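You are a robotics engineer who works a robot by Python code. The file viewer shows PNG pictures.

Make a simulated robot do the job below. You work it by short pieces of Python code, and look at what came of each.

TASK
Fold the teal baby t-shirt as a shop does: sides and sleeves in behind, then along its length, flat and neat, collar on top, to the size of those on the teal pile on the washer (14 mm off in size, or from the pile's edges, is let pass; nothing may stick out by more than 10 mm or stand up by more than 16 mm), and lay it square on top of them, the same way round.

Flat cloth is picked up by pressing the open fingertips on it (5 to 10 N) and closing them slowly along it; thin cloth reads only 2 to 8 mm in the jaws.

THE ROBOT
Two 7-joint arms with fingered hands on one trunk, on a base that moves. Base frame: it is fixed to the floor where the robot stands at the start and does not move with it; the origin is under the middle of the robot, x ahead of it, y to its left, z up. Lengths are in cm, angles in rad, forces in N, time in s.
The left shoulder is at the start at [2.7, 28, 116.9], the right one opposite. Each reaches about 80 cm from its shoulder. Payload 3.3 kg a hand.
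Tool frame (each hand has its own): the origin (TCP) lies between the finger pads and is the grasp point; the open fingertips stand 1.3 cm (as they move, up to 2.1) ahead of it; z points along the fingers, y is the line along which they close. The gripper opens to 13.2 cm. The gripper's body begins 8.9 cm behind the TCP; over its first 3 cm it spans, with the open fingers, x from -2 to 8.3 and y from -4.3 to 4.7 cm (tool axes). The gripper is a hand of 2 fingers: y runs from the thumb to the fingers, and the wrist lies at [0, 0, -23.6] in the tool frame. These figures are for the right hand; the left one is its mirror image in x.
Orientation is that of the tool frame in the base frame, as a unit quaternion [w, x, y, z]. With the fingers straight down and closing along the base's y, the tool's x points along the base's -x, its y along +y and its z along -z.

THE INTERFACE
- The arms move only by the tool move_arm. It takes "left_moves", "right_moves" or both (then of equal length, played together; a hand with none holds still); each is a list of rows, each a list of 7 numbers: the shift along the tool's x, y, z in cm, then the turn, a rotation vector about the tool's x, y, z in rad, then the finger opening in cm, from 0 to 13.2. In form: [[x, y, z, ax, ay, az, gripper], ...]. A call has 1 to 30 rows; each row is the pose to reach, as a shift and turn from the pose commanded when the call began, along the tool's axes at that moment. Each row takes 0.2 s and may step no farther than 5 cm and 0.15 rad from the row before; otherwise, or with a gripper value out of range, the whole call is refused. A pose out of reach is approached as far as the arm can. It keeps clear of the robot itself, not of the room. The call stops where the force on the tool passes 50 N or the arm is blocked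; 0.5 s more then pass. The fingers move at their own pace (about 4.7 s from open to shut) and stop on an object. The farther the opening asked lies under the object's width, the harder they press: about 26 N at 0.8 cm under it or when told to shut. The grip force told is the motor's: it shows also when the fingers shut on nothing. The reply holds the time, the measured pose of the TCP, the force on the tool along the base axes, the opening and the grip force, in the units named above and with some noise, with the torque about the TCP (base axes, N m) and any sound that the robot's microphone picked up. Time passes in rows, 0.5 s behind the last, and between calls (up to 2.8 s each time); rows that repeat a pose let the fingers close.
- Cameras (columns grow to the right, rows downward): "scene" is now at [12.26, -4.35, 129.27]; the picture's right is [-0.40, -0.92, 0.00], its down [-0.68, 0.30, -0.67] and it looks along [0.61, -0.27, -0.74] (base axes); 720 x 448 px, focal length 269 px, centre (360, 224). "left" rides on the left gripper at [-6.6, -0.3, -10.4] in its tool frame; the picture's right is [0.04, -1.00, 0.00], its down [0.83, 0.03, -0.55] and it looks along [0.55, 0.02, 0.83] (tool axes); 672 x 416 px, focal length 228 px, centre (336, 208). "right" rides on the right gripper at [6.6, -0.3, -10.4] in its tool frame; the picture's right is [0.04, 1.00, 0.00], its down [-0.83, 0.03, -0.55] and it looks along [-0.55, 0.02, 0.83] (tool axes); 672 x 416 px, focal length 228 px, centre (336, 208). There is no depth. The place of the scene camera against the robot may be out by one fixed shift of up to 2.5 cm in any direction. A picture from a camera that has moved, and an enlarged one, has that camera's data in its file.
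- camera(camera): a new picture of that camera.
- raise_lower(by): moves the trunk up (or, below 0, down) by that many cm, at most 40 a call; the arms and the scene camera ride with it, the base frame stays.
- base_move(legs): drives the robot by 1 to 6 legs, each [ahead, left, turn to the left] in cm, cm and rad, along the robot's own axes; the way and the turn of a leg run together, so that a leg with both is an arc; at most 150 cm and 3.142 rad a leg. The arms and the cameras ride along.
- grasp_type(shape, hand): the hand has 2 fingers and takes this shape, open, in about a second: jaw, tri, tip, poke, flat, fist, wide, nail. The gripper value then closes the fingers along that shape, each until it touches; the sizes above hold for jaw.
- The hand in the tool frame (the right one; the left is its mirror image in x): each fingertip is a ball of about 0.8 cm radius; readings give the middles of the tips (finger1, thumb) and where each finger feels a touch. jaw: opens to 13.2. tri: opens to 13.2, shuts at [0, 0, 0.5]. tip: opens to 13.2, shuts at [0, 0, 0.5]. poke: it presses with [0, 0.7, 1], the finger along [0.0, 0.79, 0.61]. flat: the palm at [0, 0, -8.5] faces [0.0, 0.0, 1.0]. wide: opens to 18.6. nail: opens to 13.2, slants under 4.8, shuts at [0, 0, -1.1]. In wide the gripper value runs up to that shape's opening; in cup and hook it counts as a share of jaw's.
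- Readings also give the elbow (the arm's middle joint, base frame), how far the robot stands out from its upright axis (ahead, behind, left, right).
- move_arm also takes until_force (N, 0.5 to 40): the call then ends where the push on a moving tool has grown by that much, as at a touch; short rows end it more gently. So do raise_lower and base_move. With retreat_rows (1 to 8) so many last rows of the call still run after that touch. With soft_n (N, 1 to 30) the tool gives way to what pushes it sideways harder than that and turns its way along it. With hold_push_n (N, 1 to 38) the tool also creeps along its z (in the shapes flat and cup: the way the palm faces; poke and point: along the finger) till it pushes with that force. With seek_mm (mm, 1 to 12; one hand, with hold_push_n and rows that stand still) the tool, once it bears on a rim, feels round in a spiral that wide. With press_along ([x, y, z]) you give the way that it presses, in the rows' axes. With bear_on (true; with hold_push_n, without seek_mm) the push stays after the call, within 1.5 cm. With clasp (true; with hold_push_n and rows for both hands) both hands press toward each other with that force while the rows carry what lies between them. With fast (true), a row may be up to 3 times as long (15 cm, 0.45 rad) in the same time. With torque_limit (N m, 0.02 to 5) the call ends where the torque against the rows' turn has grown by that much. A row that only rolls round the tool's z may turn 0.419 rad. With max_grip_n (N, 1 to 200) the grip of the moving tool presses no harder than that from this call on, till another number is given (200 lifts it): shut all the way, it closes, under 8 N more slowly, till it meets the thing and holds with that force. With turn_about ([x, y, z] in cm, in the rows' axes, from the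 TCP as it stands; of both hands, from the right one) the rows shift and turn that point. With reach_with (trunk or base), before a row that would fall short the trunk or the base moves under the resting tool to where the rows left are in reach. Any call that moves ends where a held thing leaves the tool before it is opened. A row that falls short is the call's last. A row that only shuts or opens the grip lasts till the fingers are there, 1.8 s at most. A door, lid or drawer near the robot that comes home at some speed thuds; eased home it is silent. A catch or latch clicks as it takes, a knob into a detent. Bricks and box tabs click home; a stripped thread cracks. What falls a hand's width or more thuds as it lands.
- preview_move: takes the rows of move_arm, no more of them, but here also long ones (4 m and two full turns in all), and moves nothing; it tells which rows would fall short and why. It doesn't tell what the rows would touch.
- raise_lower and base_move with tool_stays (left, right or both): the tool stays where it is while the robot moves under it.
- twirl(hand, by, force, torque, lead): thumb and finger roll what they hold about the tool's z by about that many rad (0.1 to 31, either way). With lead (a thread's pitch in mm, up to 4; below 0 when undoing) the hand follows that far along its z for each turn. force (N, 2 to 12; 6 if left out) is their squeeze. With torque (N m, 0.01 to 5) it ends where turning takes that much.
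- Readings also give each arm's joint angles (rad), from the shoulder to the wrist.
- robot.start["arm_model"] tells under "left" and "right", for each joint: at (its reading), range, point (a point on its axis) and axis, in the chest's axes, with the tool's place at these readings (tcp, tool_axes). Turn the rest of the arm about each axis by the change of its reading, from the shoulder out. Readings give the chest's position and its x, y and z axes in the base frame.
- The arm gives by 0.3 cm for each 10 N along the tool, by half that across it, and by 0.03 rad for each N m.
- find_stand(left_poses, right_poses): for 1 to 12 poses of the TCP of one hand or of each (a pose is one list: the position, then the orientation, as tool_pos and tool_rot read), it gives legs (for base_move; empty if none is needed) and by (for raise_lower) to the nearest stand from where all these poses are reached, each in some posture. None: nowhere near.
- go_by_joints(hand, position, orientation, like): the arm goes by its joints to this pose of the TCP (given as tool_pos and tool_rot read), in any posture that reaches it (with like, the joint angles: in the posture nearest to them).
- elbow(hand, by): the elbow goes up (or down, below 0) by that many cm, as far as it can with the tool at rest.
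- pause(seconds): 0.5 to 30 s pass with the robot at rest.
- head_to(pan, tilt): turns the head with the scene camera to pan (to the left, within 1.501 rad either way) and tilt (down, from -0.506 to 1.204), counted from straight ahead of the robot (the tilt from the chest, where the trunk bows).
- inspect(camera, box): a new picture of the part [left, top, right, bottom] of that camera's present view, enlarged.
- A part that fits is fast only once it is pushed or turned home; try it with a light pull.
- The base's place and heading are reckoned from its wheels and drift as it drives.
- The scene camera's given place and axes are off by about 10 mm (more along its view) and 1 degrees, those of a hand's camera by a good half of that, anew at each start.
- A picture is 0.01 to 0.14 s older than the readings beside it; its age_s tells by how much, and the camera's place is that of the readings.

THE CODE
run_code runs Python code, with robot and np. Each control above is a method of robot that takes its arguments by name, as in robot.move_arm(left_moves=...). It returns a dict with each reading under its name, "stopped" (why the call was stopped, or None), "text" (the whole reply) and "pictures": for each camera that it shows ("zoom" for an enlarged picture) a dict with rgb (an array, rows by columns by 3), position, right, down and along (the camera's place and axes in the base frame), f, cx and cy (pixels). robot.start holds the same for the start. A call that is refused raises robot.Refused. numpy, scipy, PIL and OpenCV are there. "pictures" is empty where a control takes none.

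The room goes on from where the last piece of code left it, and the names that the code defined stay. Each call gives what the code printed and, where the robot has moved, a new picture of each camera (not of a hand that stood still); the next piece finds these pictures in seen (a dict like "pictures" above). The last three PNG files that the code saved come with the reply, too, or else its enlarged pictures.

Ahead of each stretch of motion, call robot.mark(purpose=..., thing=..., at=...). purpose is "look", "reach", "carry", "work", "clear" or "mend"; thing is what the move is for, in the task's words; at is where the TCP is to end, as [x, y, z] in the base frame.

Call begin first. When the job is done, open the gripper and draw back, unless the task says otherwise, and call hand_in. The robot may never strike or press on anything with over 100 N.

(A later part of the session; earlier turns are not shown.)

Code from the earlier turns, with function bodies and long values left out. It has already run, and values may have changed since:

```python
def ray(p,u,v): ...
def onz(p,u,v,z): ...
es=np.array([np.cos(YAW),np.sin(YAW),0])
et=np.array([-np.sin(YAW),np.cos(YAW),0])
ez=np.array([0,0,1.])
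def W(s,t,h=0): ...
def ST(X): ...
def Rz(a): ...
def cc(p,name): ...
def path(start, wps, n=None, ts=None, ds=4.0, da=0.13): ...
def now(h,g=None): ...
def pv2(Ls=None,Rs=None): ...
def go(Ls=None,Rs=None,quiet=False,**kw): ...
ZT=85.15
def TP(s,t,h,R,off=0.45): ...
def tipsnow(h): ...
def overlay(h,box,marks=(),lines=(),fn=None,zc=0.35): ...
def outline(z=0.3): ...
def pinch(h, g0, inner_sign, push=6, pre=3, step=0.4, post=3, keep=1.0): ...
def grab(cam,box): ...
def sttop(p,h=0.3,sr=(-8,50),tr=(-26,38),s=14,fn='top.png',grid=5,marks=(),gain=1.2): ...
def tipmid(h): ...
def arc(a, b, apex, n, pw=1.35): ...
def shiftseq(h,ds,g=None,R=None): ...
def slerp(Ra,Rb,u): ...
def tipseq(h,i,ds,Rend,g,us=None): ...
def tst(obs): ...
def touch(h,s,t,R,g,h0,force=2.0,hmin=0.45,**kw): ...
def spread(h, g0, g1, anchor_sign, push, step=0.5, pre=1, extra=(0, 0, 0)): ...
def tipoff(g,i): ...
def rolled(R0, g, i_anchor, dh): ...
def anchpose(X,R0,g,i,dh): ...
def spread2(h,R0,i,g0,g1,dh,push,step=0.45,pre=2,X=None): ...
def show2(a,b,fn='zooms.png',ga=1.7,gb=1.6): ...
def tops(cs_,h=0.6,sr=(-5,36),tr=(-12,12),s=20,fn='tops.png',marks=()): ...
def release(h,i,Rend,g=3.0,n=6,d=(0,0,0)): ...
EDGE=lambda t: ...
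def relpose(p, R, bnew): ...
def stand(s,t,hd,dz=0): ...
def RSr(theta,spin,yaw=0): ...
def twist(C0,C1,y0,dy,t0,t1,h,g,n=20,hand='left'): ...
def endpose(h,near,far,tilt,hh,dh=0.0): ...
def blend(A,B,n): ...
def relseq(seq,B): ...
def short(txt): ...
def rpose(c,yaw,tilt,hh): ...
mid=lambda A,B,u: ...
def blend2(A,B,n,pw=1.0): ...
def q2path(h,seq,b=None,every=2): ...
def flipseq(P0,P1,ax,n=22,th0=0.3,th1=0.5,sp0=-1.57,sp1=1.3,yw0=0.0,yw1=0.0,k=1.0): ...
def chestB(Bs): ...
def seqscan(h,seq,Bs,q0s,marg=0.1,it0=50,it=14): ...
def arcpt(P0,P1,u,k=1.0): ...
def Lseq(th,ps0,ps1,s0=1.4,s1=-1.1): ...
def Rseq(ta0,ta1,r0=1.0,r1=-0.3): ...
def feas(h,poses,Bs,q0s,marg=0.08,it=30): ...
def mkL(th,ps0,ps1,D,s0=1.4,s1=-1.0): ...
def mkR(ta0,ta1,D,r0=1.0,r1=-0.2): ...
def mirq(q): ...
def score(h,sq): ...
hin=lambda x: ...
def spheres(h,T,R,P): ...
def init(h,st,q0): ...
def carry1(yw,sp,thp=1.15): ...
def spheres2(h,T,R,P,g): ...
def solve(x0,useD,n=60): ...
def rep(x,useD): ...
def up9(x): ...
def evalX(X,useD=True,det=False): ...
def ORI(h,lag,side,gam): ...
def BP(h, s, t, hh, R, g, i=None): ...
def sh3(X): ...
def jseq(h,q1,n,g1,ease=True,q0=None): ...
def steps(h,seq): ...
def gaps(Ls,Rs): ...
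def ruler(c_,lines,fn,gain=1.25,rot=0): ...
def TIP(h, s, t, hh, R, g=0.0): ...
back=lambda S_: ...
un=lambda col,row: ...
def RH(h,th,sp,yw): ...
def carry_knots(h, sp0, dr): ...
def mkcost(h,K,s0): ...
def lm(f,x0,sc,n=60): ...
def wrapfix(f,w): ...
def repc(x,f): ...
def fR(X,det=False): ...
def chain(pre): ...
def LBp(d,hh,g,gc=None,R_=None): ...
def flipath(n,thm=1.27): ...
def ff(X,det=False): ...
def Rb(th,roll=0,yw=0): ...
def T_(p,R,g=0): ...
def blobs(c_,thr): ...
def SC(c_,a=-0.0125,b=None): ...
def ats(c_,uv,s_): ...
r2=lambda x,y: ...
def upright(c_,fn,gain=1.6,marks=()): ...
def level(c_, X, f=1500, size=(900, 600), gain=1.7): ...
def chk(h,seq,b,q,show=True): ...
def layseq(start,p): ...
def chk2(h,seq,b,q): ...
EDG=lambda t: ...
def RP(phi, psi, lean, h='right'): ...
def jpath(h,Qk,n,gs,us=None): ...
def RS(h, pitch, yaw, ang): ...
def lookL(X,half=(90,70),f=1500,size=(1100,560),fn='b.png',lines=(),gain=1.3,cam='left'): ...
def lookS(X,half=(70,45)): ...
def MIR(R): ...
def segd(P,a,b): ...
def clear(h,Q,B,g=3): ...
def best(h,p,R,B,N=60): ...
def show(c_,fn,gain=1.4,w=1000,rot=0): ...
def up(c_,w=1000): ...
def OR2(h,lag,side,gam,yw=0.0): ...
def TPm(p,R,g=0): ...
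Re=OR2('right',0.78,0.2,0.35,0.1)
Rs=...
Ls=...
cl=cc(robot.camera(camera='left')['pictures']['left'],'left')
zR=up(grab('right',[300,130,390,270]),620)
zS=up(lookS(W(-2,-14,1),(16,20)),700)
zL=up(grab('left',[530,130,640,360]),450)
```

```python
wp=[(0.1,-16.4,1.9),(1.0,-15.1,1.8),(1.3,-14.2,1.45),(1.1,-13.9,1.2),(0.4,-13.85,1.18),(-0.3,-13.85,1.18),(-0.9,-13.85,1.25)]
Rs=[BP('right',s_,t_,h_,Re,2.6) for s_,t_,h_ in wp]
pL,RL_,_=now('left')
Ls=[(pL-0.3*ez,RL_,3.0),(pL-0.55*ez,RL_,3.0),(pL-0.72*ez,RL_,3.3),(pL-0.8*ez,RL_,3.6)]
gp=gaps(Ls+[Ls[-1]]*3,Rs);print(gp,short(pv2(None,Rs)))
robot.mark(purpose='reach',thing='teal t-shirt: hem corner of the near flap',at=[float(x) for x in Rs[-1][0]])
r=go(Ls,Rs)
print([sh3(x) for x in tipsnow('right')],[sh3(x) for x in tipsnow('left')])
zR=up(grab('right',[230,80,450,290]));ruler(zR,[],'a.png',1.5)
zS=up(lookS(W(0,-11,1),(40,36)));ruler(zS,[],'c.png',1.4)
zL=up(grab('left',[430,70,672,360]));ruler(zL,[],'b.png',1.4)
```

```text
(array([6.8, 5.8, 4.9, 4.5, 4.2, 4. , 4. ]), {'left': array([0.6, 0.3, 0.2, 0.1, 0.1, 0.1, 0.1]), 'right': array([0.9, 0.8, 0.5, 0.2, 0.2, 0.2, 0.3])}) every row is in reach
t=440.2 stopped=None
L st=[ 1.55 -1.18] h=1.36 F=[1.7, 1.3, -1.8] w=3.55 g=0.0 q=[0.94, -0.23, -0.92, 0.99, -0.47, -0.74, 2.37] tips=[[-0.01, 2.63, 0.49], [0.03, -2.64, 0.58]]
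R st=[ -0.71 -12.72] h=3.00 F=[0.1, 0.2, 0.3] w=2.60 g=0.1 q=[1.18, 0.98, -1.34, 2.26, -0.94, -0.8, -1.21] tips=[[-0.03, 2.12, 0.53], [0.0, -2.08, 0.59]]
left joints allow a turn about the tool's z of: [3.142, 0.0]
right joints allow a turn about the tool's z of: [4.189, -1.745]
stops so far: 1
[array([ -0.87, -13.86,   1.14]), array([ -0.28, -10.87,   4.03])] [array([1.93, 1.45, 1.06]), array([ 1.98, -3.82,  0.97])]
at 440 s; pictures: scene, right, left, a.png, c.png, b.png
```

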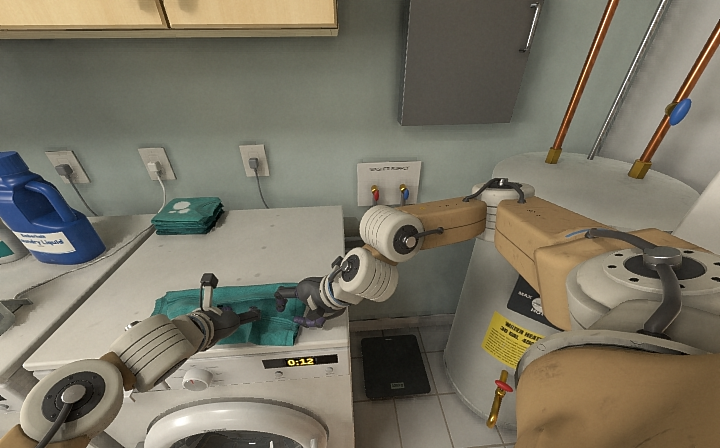

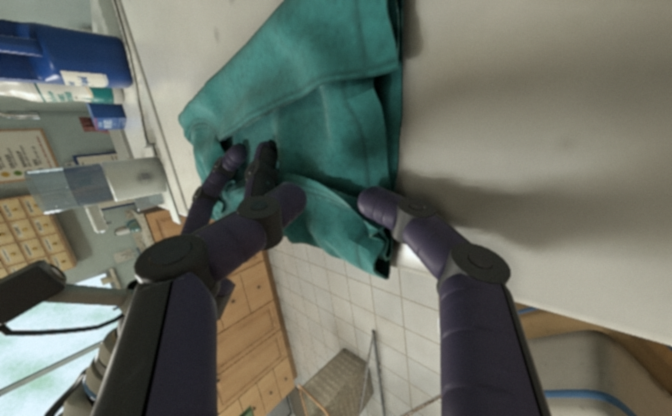

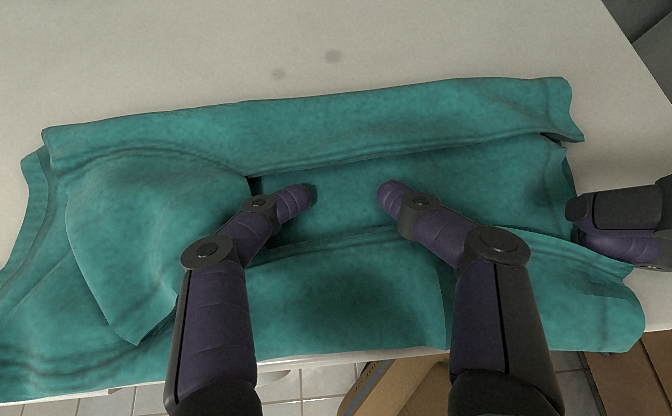

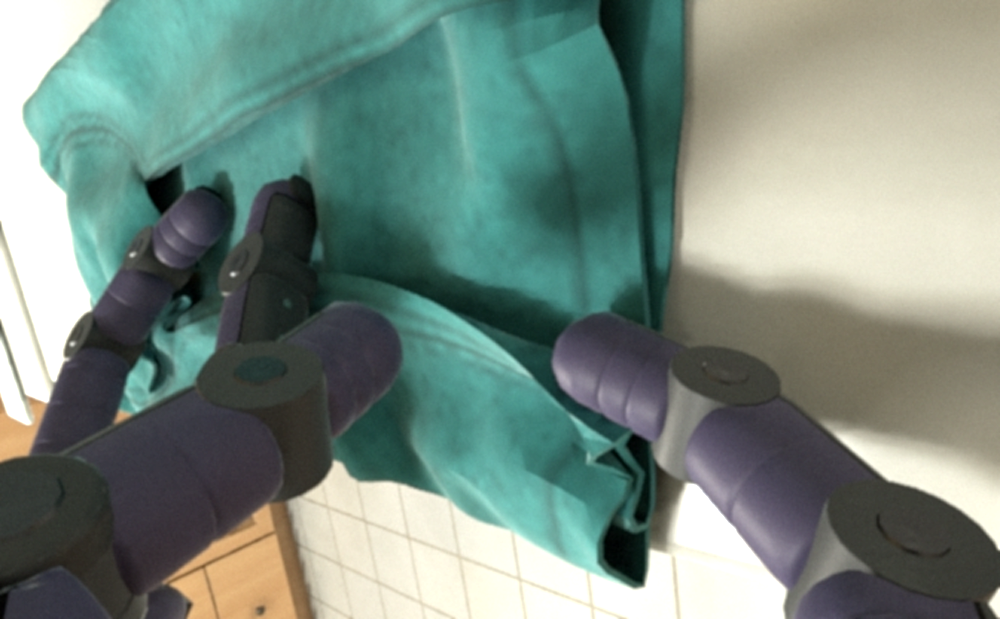

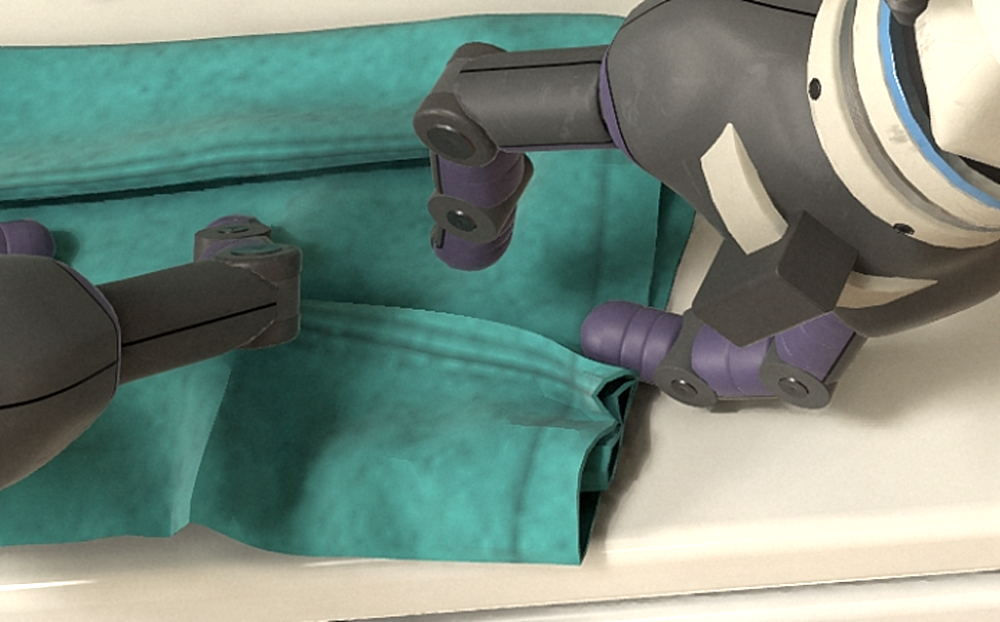

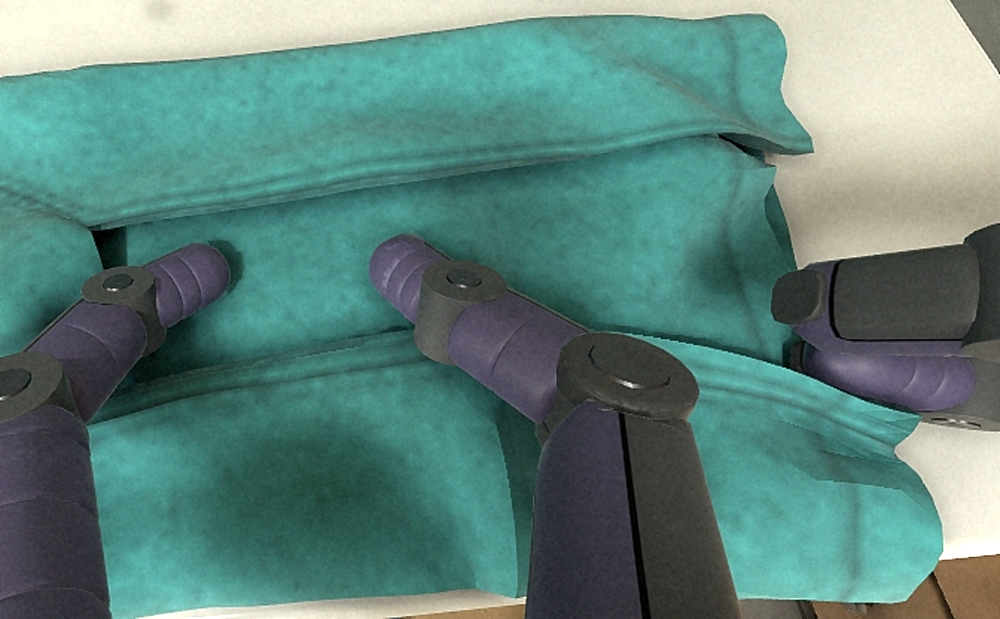

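```python
print('ridge',tst([(zR,587,458),(zS,613,425),(zL,893,457)]),'seam',tst([(zR,635,432),(zS,637,377),(zL,921,417)]),'bulge',tst([(zR,601,540),(zS,583,455)]),'fold',tst([(zR,641,586),(zS,579,563),(zL,907,600)]))
for phi,psi,ln in [(1.3,1.1,0.45),(1.15,1.1,0.45),(1.15,1.15,0.6)]:
    Rt=RP(phi,psi,ln)
    Rm=Rz(0.6*(phi+0.37))@Re;Rm=slerp(Rm,Rt,0.3)
    Rs=path(now('right',2.6),[BP('right',-0.85,-13.8,1.3,Rm,2.8),BP('right',-0.85,-13.75,1.35,Rt,2.6)],n=16)
    Q=q2path('right',Rs);print(short(pv2(None,Rs)),steps('right',Rs),Q[-1].round(2),gaps([now('left')]*16,Rs)[0].min(),[sh3(p+R@tipoff(g,1)).tolist() for p,R,g in Rs[3::4]])
```

```text
ridge (array([ -3.  , -14.06,   1.3 ]), array([0.43, 0.42, 0.06])) seam (array([ -2.15, -14.79,   1.5 ]), array([0.08, 0.04, 0.07])) bulge (array([ -4.34, -14.03,   1.64]), array([0.02, 0.02])) fold (array([ -6.05, -14.14,   0.43]), array([0.06, 0.1 , 0.09]))
every row is in reach (np.float64(0.28), np.float64(0.113)) [ 1.5   0.71 -1.53  2.09 -1.34 -0.48 -2.34] 3.9 [[-1.95, -10.91, 4.0], [-3.43, -11.38, 3.71], [-4.46, -12.0, 2.86], [-4.86, -12.55, 0.99]]
every row is in reach (np.float64(0.26), np.float64(0.103)) [ 1.49  0.7  -1.51  2.07 -1.36 -0.47 -2.2 ] 3.9 [[-1.8, -10.85, 4.02], [-3.2, -11.18, 3.75], [-4.21, -11.62, 2.96], [-4.67, -12.02, 1.26]]
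every row is in reach (np.float64(0.25), np.float64(0.102)) [ 1.39  0.82 -1.49  2.2  -1.21 -0.65 -2.29] 3.9 [[-1.83, -10.89, 4.04], [-3.24, -11.25, 3.79], [-4.23, -11.69, 3.01], [-4.68, -12.03, 1.35]]
at 440 s; pictures: scene
```

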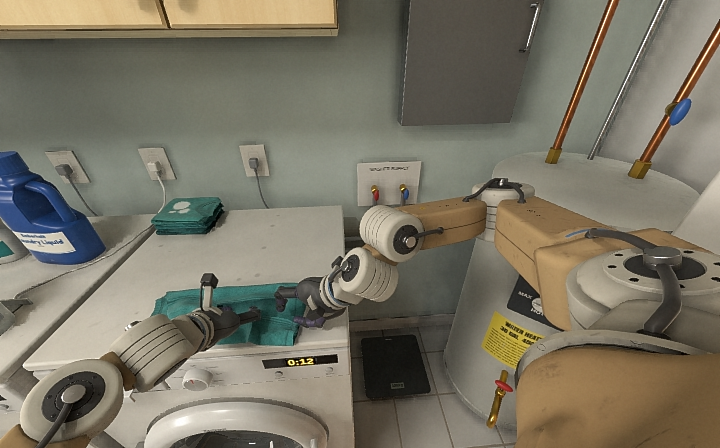

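```python
Rt=RP(1.25,1.45,0.45)
Rm=Rz(0.6*(1.25+0.37))@Re;Rm=slerp(Rm,Rt,0.3)
Rs=path(now('right',2.6),[BP('right',-0.85,-13.8,1.33,Rm,2.7),BP('right',-0.85,-13.75,1.4,Rt,2.5)],n=16)
print(short(pv2(None,Rs)),steps('right',Rs),gaps([now('left')]*16,Rs)[0].min(),[sh3(p+R@tipoff(g,1)).tolist() for p,R,g in Rs[3::4]])
robot.mark(purpose='reach',thing='teal t-shirt: hem corner of the near flap',at=[float(x) for x in Rs[-1][0]])
r=go(None,Rs)
print([sh3(x) for x in tipsnow('right')])
zR=up(grab('right',[230,110,450,290]));ruler(zR,[],'a.png',1.5)
zS=up(lookS(W(-1,-11,1),(40,36)));ruler(zS,[],'c.png',1.4)
zL=up(grab('left',[430,130,672,400]));ruler(zL,[],'b.png',1.4)
```

```text
every row is in reach (np.float64(0.24), np.float64(0.104)) 3.9 [[-1.74, -10.93, 4.05], [-3.09, -11.35, 3.85], [-4.15, -11.97, 3.3], [-4.75, -12.54, 1.75]]
t=444.4 stopped=None
L st=[ 1.55 -1.18] h=1.30 F=[1.8, 1.3, -1.5] w=3.57 g=0.1 q=[0.94, -0.23, -0.93, 0.99, -0.47, -0.74, 2.37] tips=[[-0.01, 2.63, 0.49], [0.03, -2.64, 0.58]]
R st=[ -2.91 -13.38] h=2.04 F=[0.3, 0.1, 0.4] w=2.53 g=0.0 q=[1.47, 0.83, -1.47, 2.06, -1.21, -0.31, -2.46] tips=[[-0.02, 2.09, 0.5], [0.0, -2.08, 0.59]]
right joints allow a turn about the tool's z of: [5.411, -0.524]
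stops so far: 1
[array([ -0.9 , -13.79,   1.4 ]), array([ -4.86, -12.51,   1.69])]
at 444 s; pictures: scene, right, a.png, c.png, b.png
```

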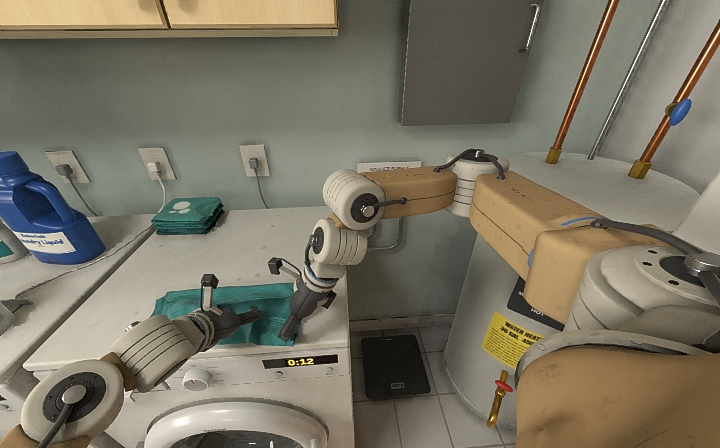

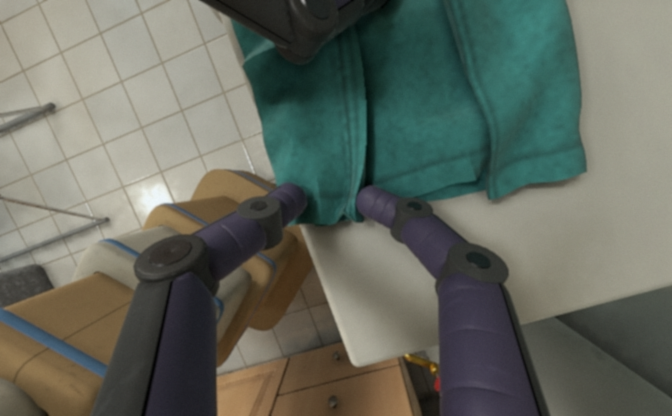

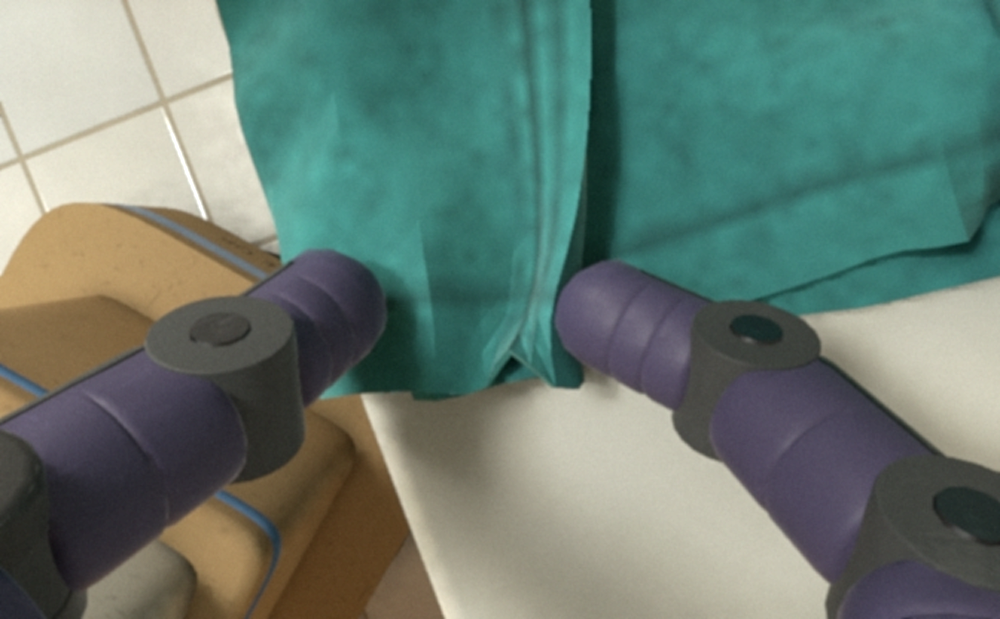

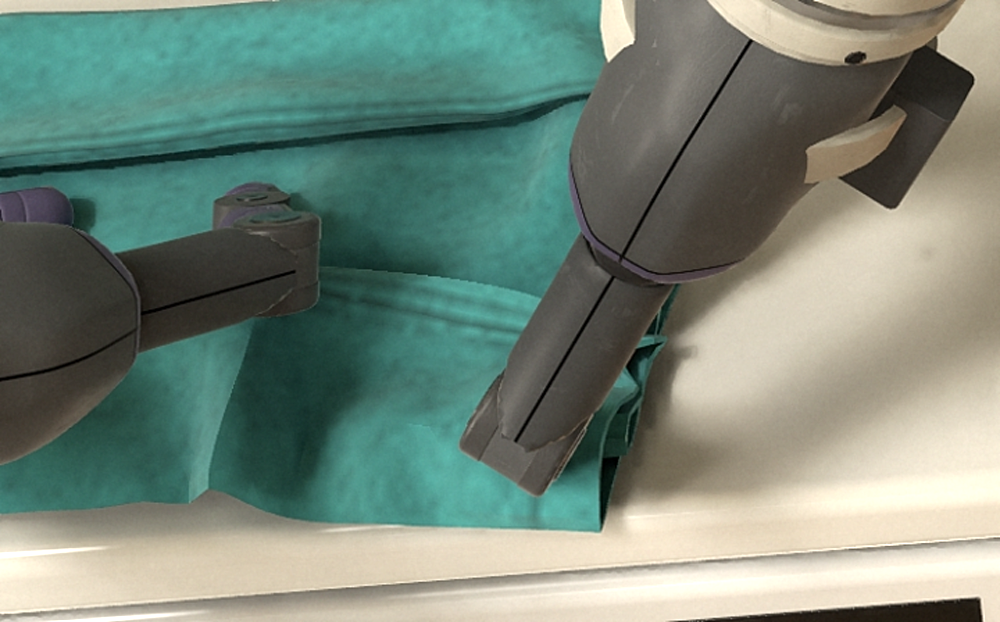

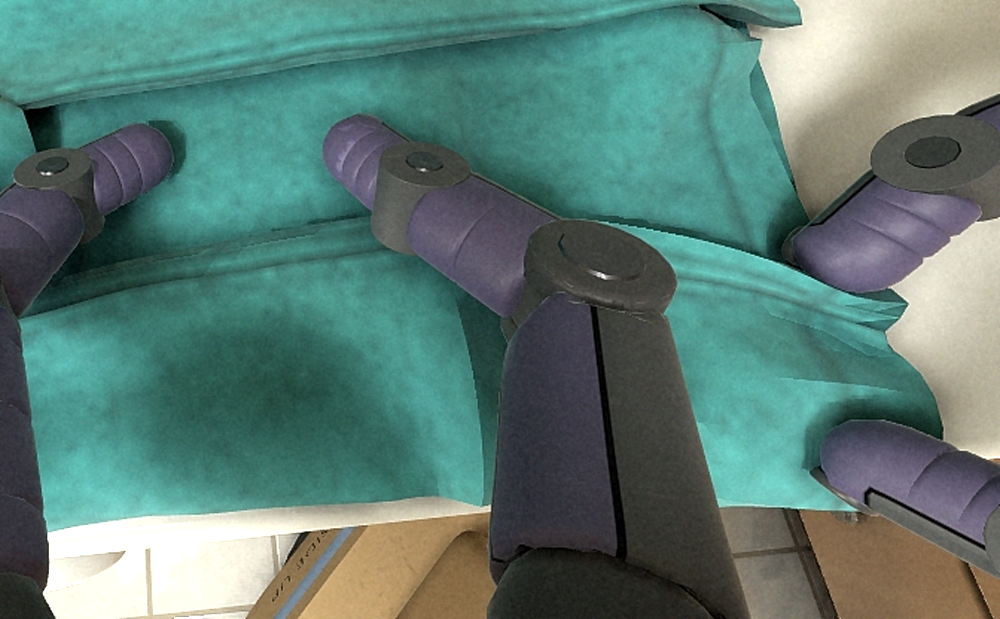

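```python
Rt2=RP(1.25,1.25,0.45)
Rs=[BP('right',s_,t_,h_,slerp(Rt,Rt2,a_),2.5,1) for s_,t_,h_,a_ in [(-4.8,-12.5,1.58,0.3),(-4.4,-12.47,1.55,0.6),(-3.9,-12.43,1.55,0.9),(-3.4,-12.4,1.58,1),(-3.1,-12.35,1.6,1)]]
robot.mark(purpose='work',thing='teal t-shirt: draw the near side further in',at=[float(x) for x in Rs[-1][0]])
r=go(None,Rs)
print([sh3(x) for x in tipsnow('right')])
zR=up(grab('right',[230,110,450,290]));ruler(zR,[],'a.png',1.5)
zS=up(lookS(W(-1,-11,1),(40,36)));ruler(zS,[],'c.png',1.4)
zL=up(grab('left',[430,130,672,400]));ruler(zL,[],'b.png',1.4)
```

```text
t=445.8 stopped=None
L st=[ 1.56 -1.18] h=1.32 F=[1.9, 1.2, -1.6] w=3.57 g=0.2 q=[0.95, -0.23, -0.92, 0.99, -0.47, -0.74, 2.37] tips=[[-0.01, 2.63, 0.49], [0.03, -2.64, 0.58]]
R st=[ -1.15 -13.22] h=1.98 F=[0.0, -0.1, 0.5] w=2.53 g=0.1 q=[1.56, 0.79, -1.57, 2.04, -1.22, -0.35, -2.43] tips=[[-0.02, 2.09, 0.5], [0.0, -2.08, 0.59]]
right joints allow a turn about the tool's z of: [5.411, -0.524]
stops so far: 1
[array([  0.9 , -13.67,   1.52]), array([ -3.05, -12.33,   1.45])]
at 446 s; pictures: scene, right, a.png, c.png, b.png
```

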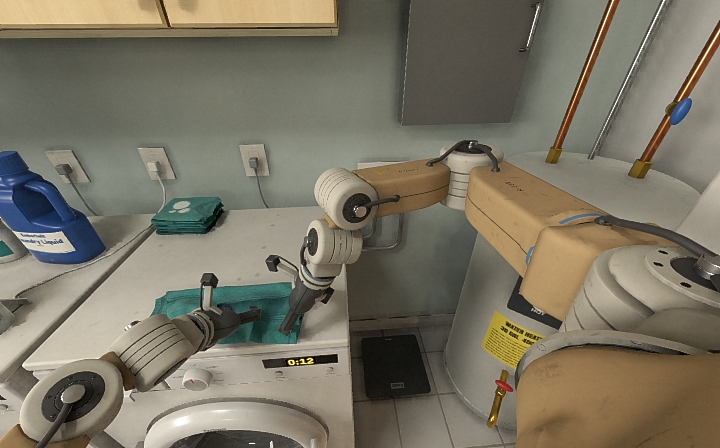

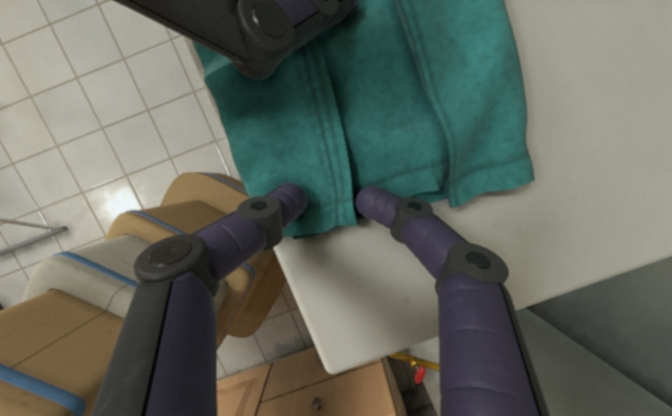

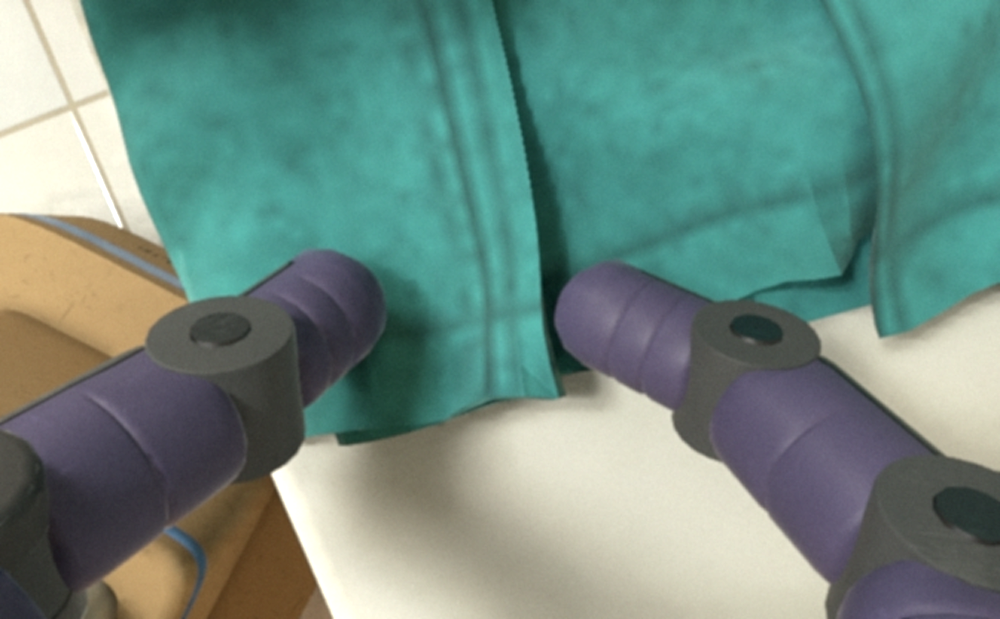

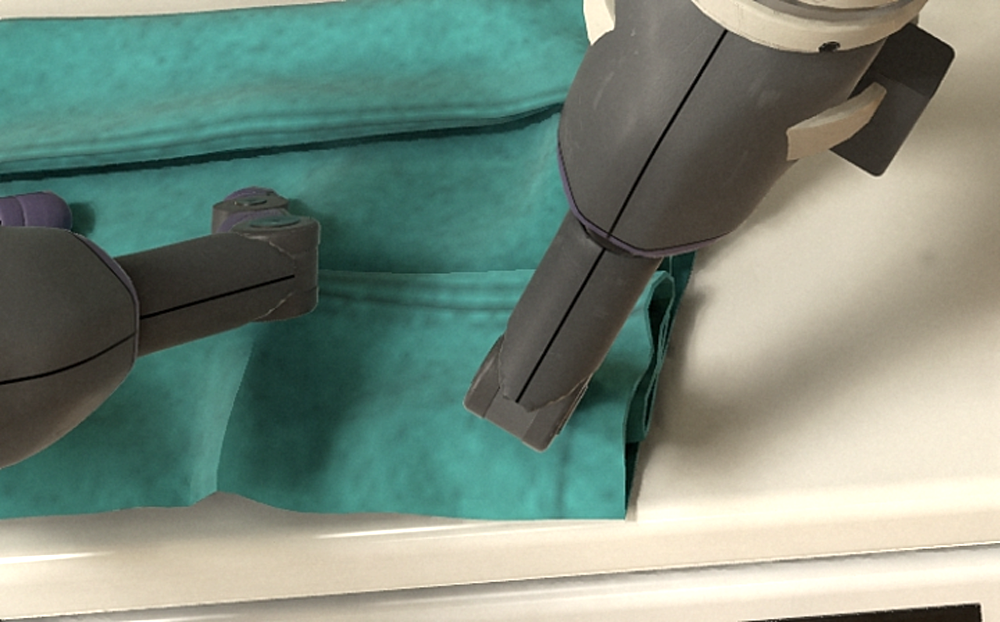

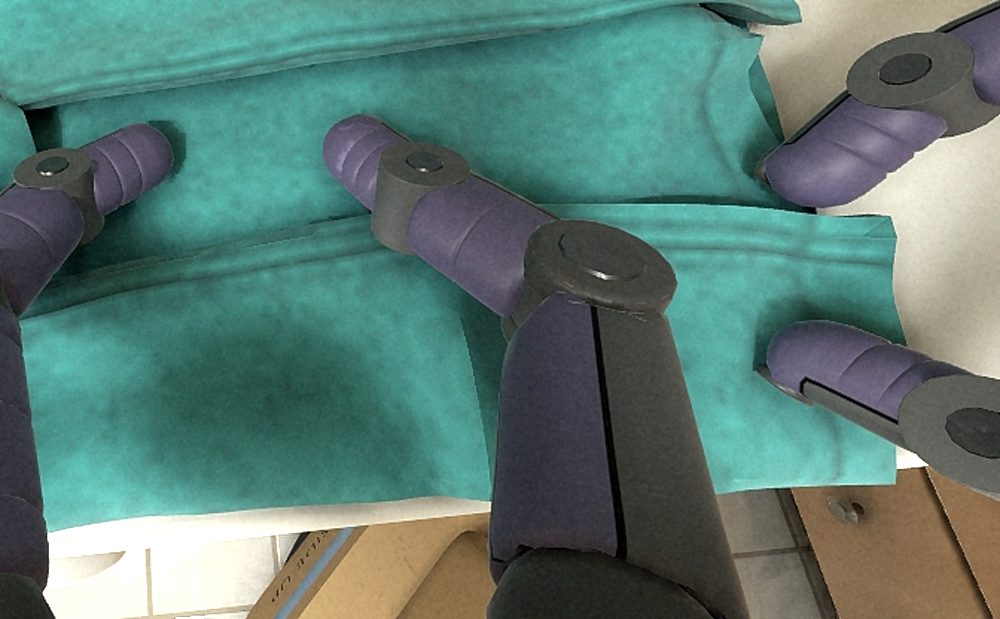

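```python
Rt3=RP(1.25,1.1,0.45)
Rs=[BP('right',s_,t_,h_,slerp(Rt2,Rt3,a_),2.5,1) for s_,t_,h_,a_ in [(-2.7,-12.3,1.58,0.3),(-2.3,-12.25,1.55,0.6),(-1.9,-12.15,1.53,0.9),(-1.6,-12.1,1.53,1)]]
r=go(None,Rs)
print([sh3(x) for x in tipsnow('right')])
zR=up(grab('right',[200,90,560,290]));ruler(zR,[],'a.png',1.5)
zS=up(lookS(W(-1,-11,1),(40,36)));ruler(zS,[],'c.png',1.4)
cR=cc(robot.camera(camera='right')['pictures']['right'],'right');sttop(cR,h=0.6,sr=(-9,13),tr=(-20,0),s=36,grid=1,fn='top.png')
```

```text
t=446.9 stopped=None
L st=[ 1.55 -1.17] h=1.30 F=[2.0, 1.1, -1.5] w=3.57 g=0.1 q=[0.94, -0.23, -0.92, 0.99, -0.47, -0.74, 2.37] tips=[[-0.01, 2.63, 0.49], [0.03, -2.64, 0.58]]
R st=[  0.27 -12.98] h=2.13 F=[-0.1, -0.1, 0.2] w=2.53 g=0.1 q=[1.57, 0.76, -1.59, 2.02, -1.26, -0.4, -2.4] tips=[[-0.02, 2.09, 0.5], [0.0, -2.08, 0.59]]
right joints allow a turn about the tool's z of: [5.411, -0.524]
stops so far: 1
[array([  2.33, -13.5 ,   1.81]), array([ -1.57, -12.07,   1.46])]
at 447 s; pictures: scene, right, a.png, c.png, top.png
```

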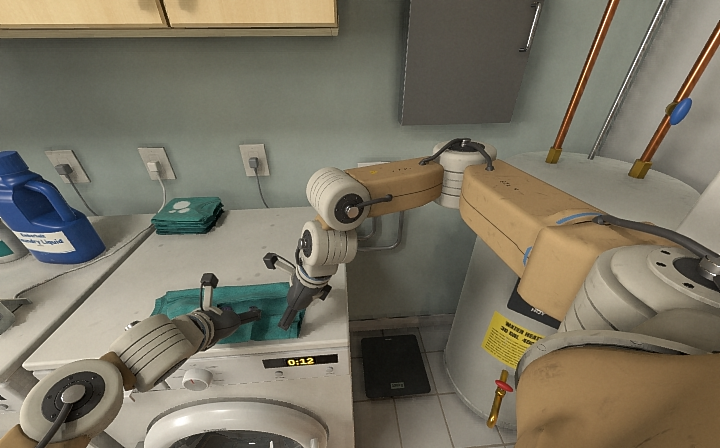

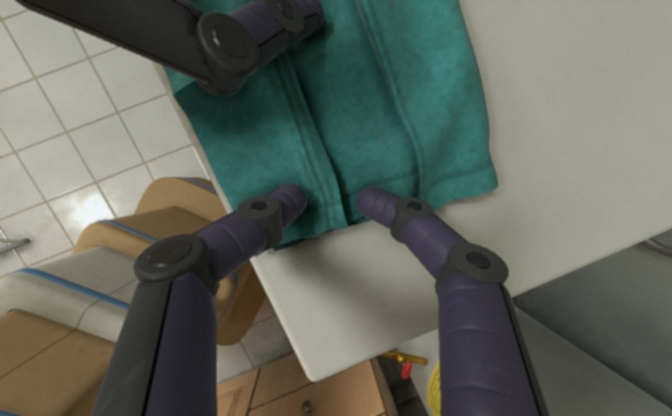

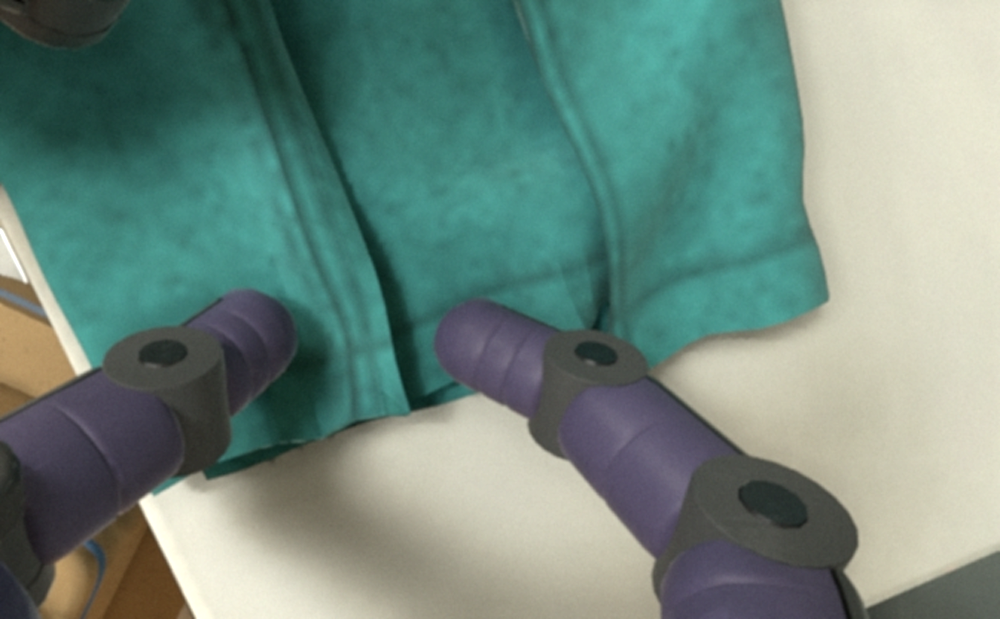

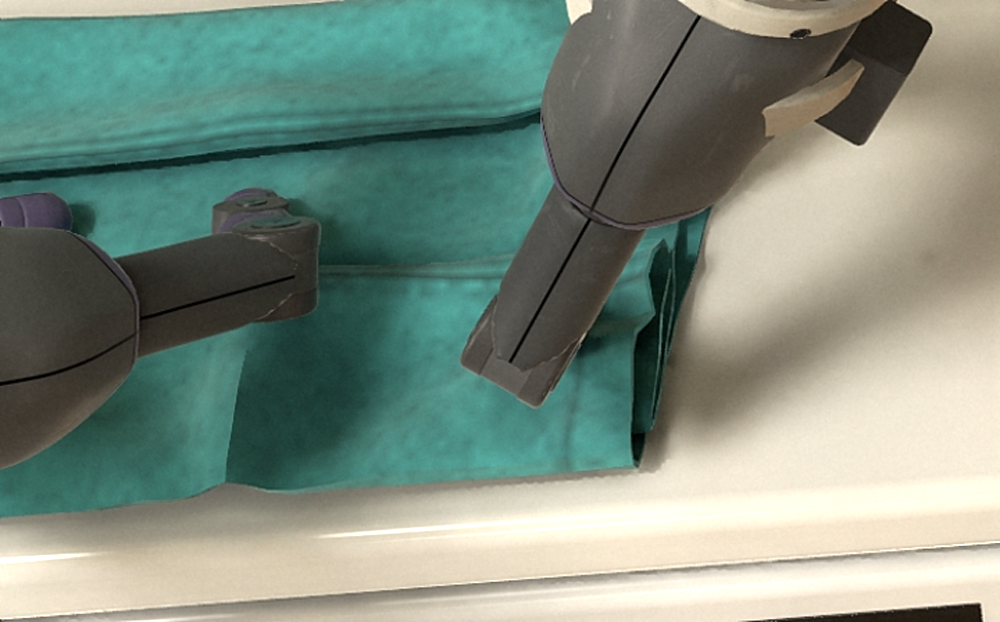

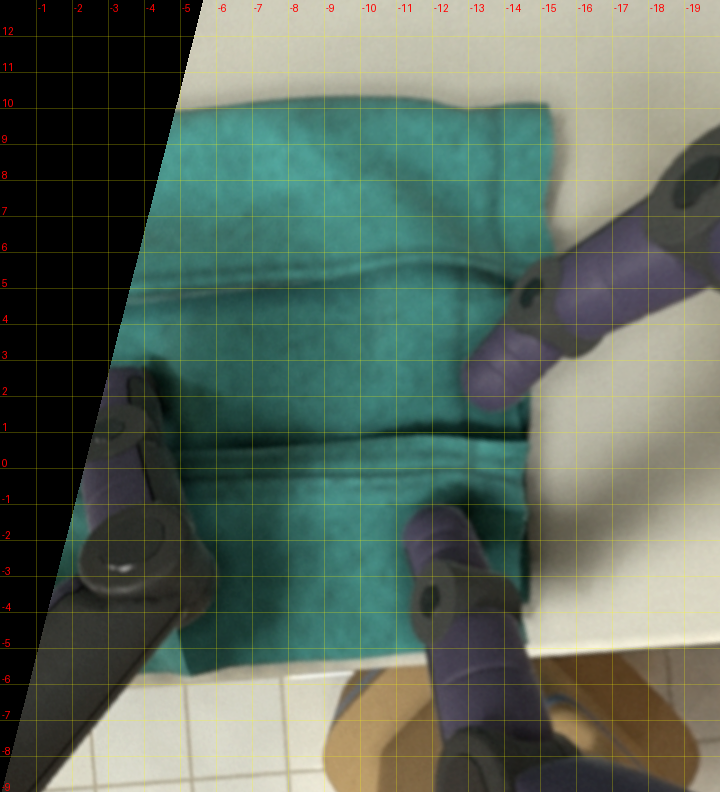

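```python
Rt4=RP(1.25,1.36,0.45)
Rs=[BP('right',-1.9,-12.1,h_,slerp(Rt3,Rt4,a_),2.5,1) for h_,a_ in [(1.6,0.35),(1.55,0.7),(1.45,1),(1.33,1),(1.23,1),(1.15,1),(1.08,1)]]
print([sh3(p+R@tipoff(g,0)).tolist() for p,R,g in Rs[-2:]])
pL,RL_,_=now('left')
Ls=[(pL-x*ez,RL_,3.7) for x in (0.0,0.0,0.03,0.06,0.09,0.12,0.15)]
robot.mark(purpose='work',thing='teal t-shirt: slide the hem end to the front edge',at=[float(x) for x in Rs[-1][0]-3.2*es])
r=go(Ls,Rs,until_force=2.5)
print([sh3(x) for x in tipsnow('right')],[sh3(x) for x in tipsnow('left')])
```

```text
[[2.0, -13.35, 0.95], [2.0, -13.35, 0.88]]
t=448.8 stopped=None
L st=[ 1.51 -1.19] h=1.24 F=[2.2, 1.5, -0.2] w=3.70 g=0.0 q=[0.94, -0.23, -0.93, 0.99, -0.47, -0.74, 2.37] tips=[[-0.01, 2.63, 0.49], [0.11, -2.74, 0.53]]
R st=[  0.1  -12.94] h=1.44 F=[-0.2, 0.0, 1.4] w=2.51 g=0.0 q=[1.53, 0.83, -1.56, 1.96, -1.16, -0.3, -2.53] tips=[[-0.02, 2.09, 0.5], [0.0, -2.08, 0.59]]
left joints allow a turn about the tool's z of: [3.142, 0.0]
right joints allow a turn about the tool's z of: [5.585, -0.524]
stops so far: 1
[array([  2.13, -13.39,   0.9 ]), array([ -1.82, -12.05,   0.99])] [array([1.9 , 1.44, 0.94]), array([ 1.86, -3.93,  0.82])]
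at 449 s; pictures: scene, right
```

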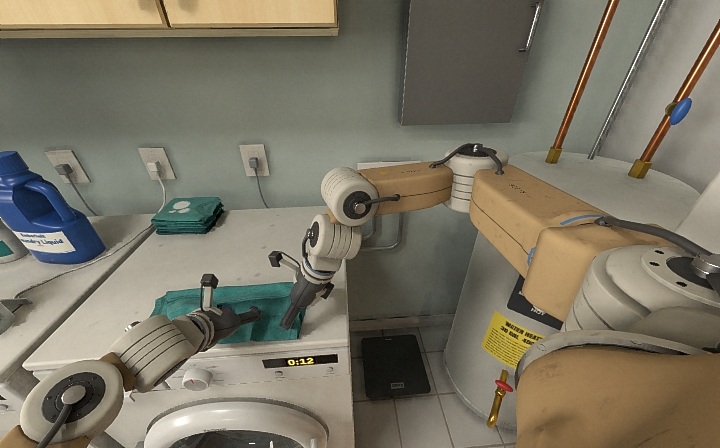

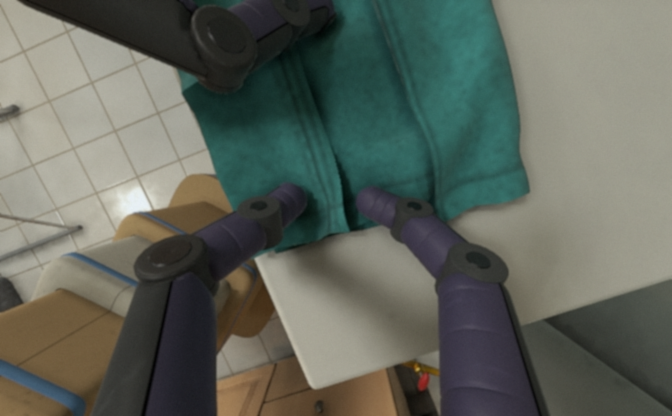

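```python
piv=W(0,15,0);A_=-0.115
def rot_about(pose,a,piv=piv,dz=0):
    p,R,g=pose;M=Rz(a);return (piv+M@(p-piv)+dz*ez,M@R,g)
us=[0.08,0.22,0.4,0.58,0.76,0.91,1.0]
Ls=[rot_about(now('left',3.7),A_*u,dz=-0.04) for u in us];Rs=[rot_about(now('right',2.5),A_*u,dz=-0.04) for u in us]
print(short(pv2(Ls,Rs)))
r=go(Ls,Rs)
print([sh3(x) for x in tipsnow('right')],[sh3(x) for x in tipsnow('left')])
c=lookS(W(0,1,1),half=(110,70));sttop(c,h=0.8,sr=(-14,14),tr=(-20,24),s=24,fn='top.png',grid=2,marks=[[(EDG(t),t) for t in (-23,34)]])
cR=cc(robot.camera(camera='right')['pictures']['right'],'right');sttop(cR,h=0.6,sr=(-12,10),tr=(-20,0),s=36,grid=1,fn='a.png')
cl=cc(robot.camera(camera='left')['pictures']['left'],'left');sttop(cl,h=0.8,sr=(-14,14),tr=(-20,24),s=24,fn='b.png',grid=2)
```

```text
every row is in reach
t=450.6 stopped=None
L st=[-0.37 -1.21] h=1.22 F=[2.4, 1.2, 1.1] w=3.82 g=0.0 q=[0.92, -0.16, -0.87, 1.08, -0.62, -0.7, 2.36] tips=[[-0.02, 2.67, 0.48], [0.11, -2.74, 0.53]]
R st=[ -3.16 -12.77] h=1.47 F=[0.5, 0.3, 2.7] w=2.34 g=0.2 q=[1.53, 0.74, -1.57, 2.08, -1.25, -0.41, -2.22] tips=[[-0.03, 1.98, 0.58], [0.0, -2.08, 0.59]]
left joints allow a turn about the tool's z of: [4.189, -0.349]
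right joints allow a turn about the tool's z of: [5.236, -0.698]
stops so far: 1
[array([ -1.28, -13.37,   0.84]), array([ -4.97, -11.68,   1.04])] [array([0.31, 1.4 , 0.95]), array([-0.35, -3.97,  0.79])]
at 451 s; pictures: scene, right, left, top.png, a.png, b.png
```

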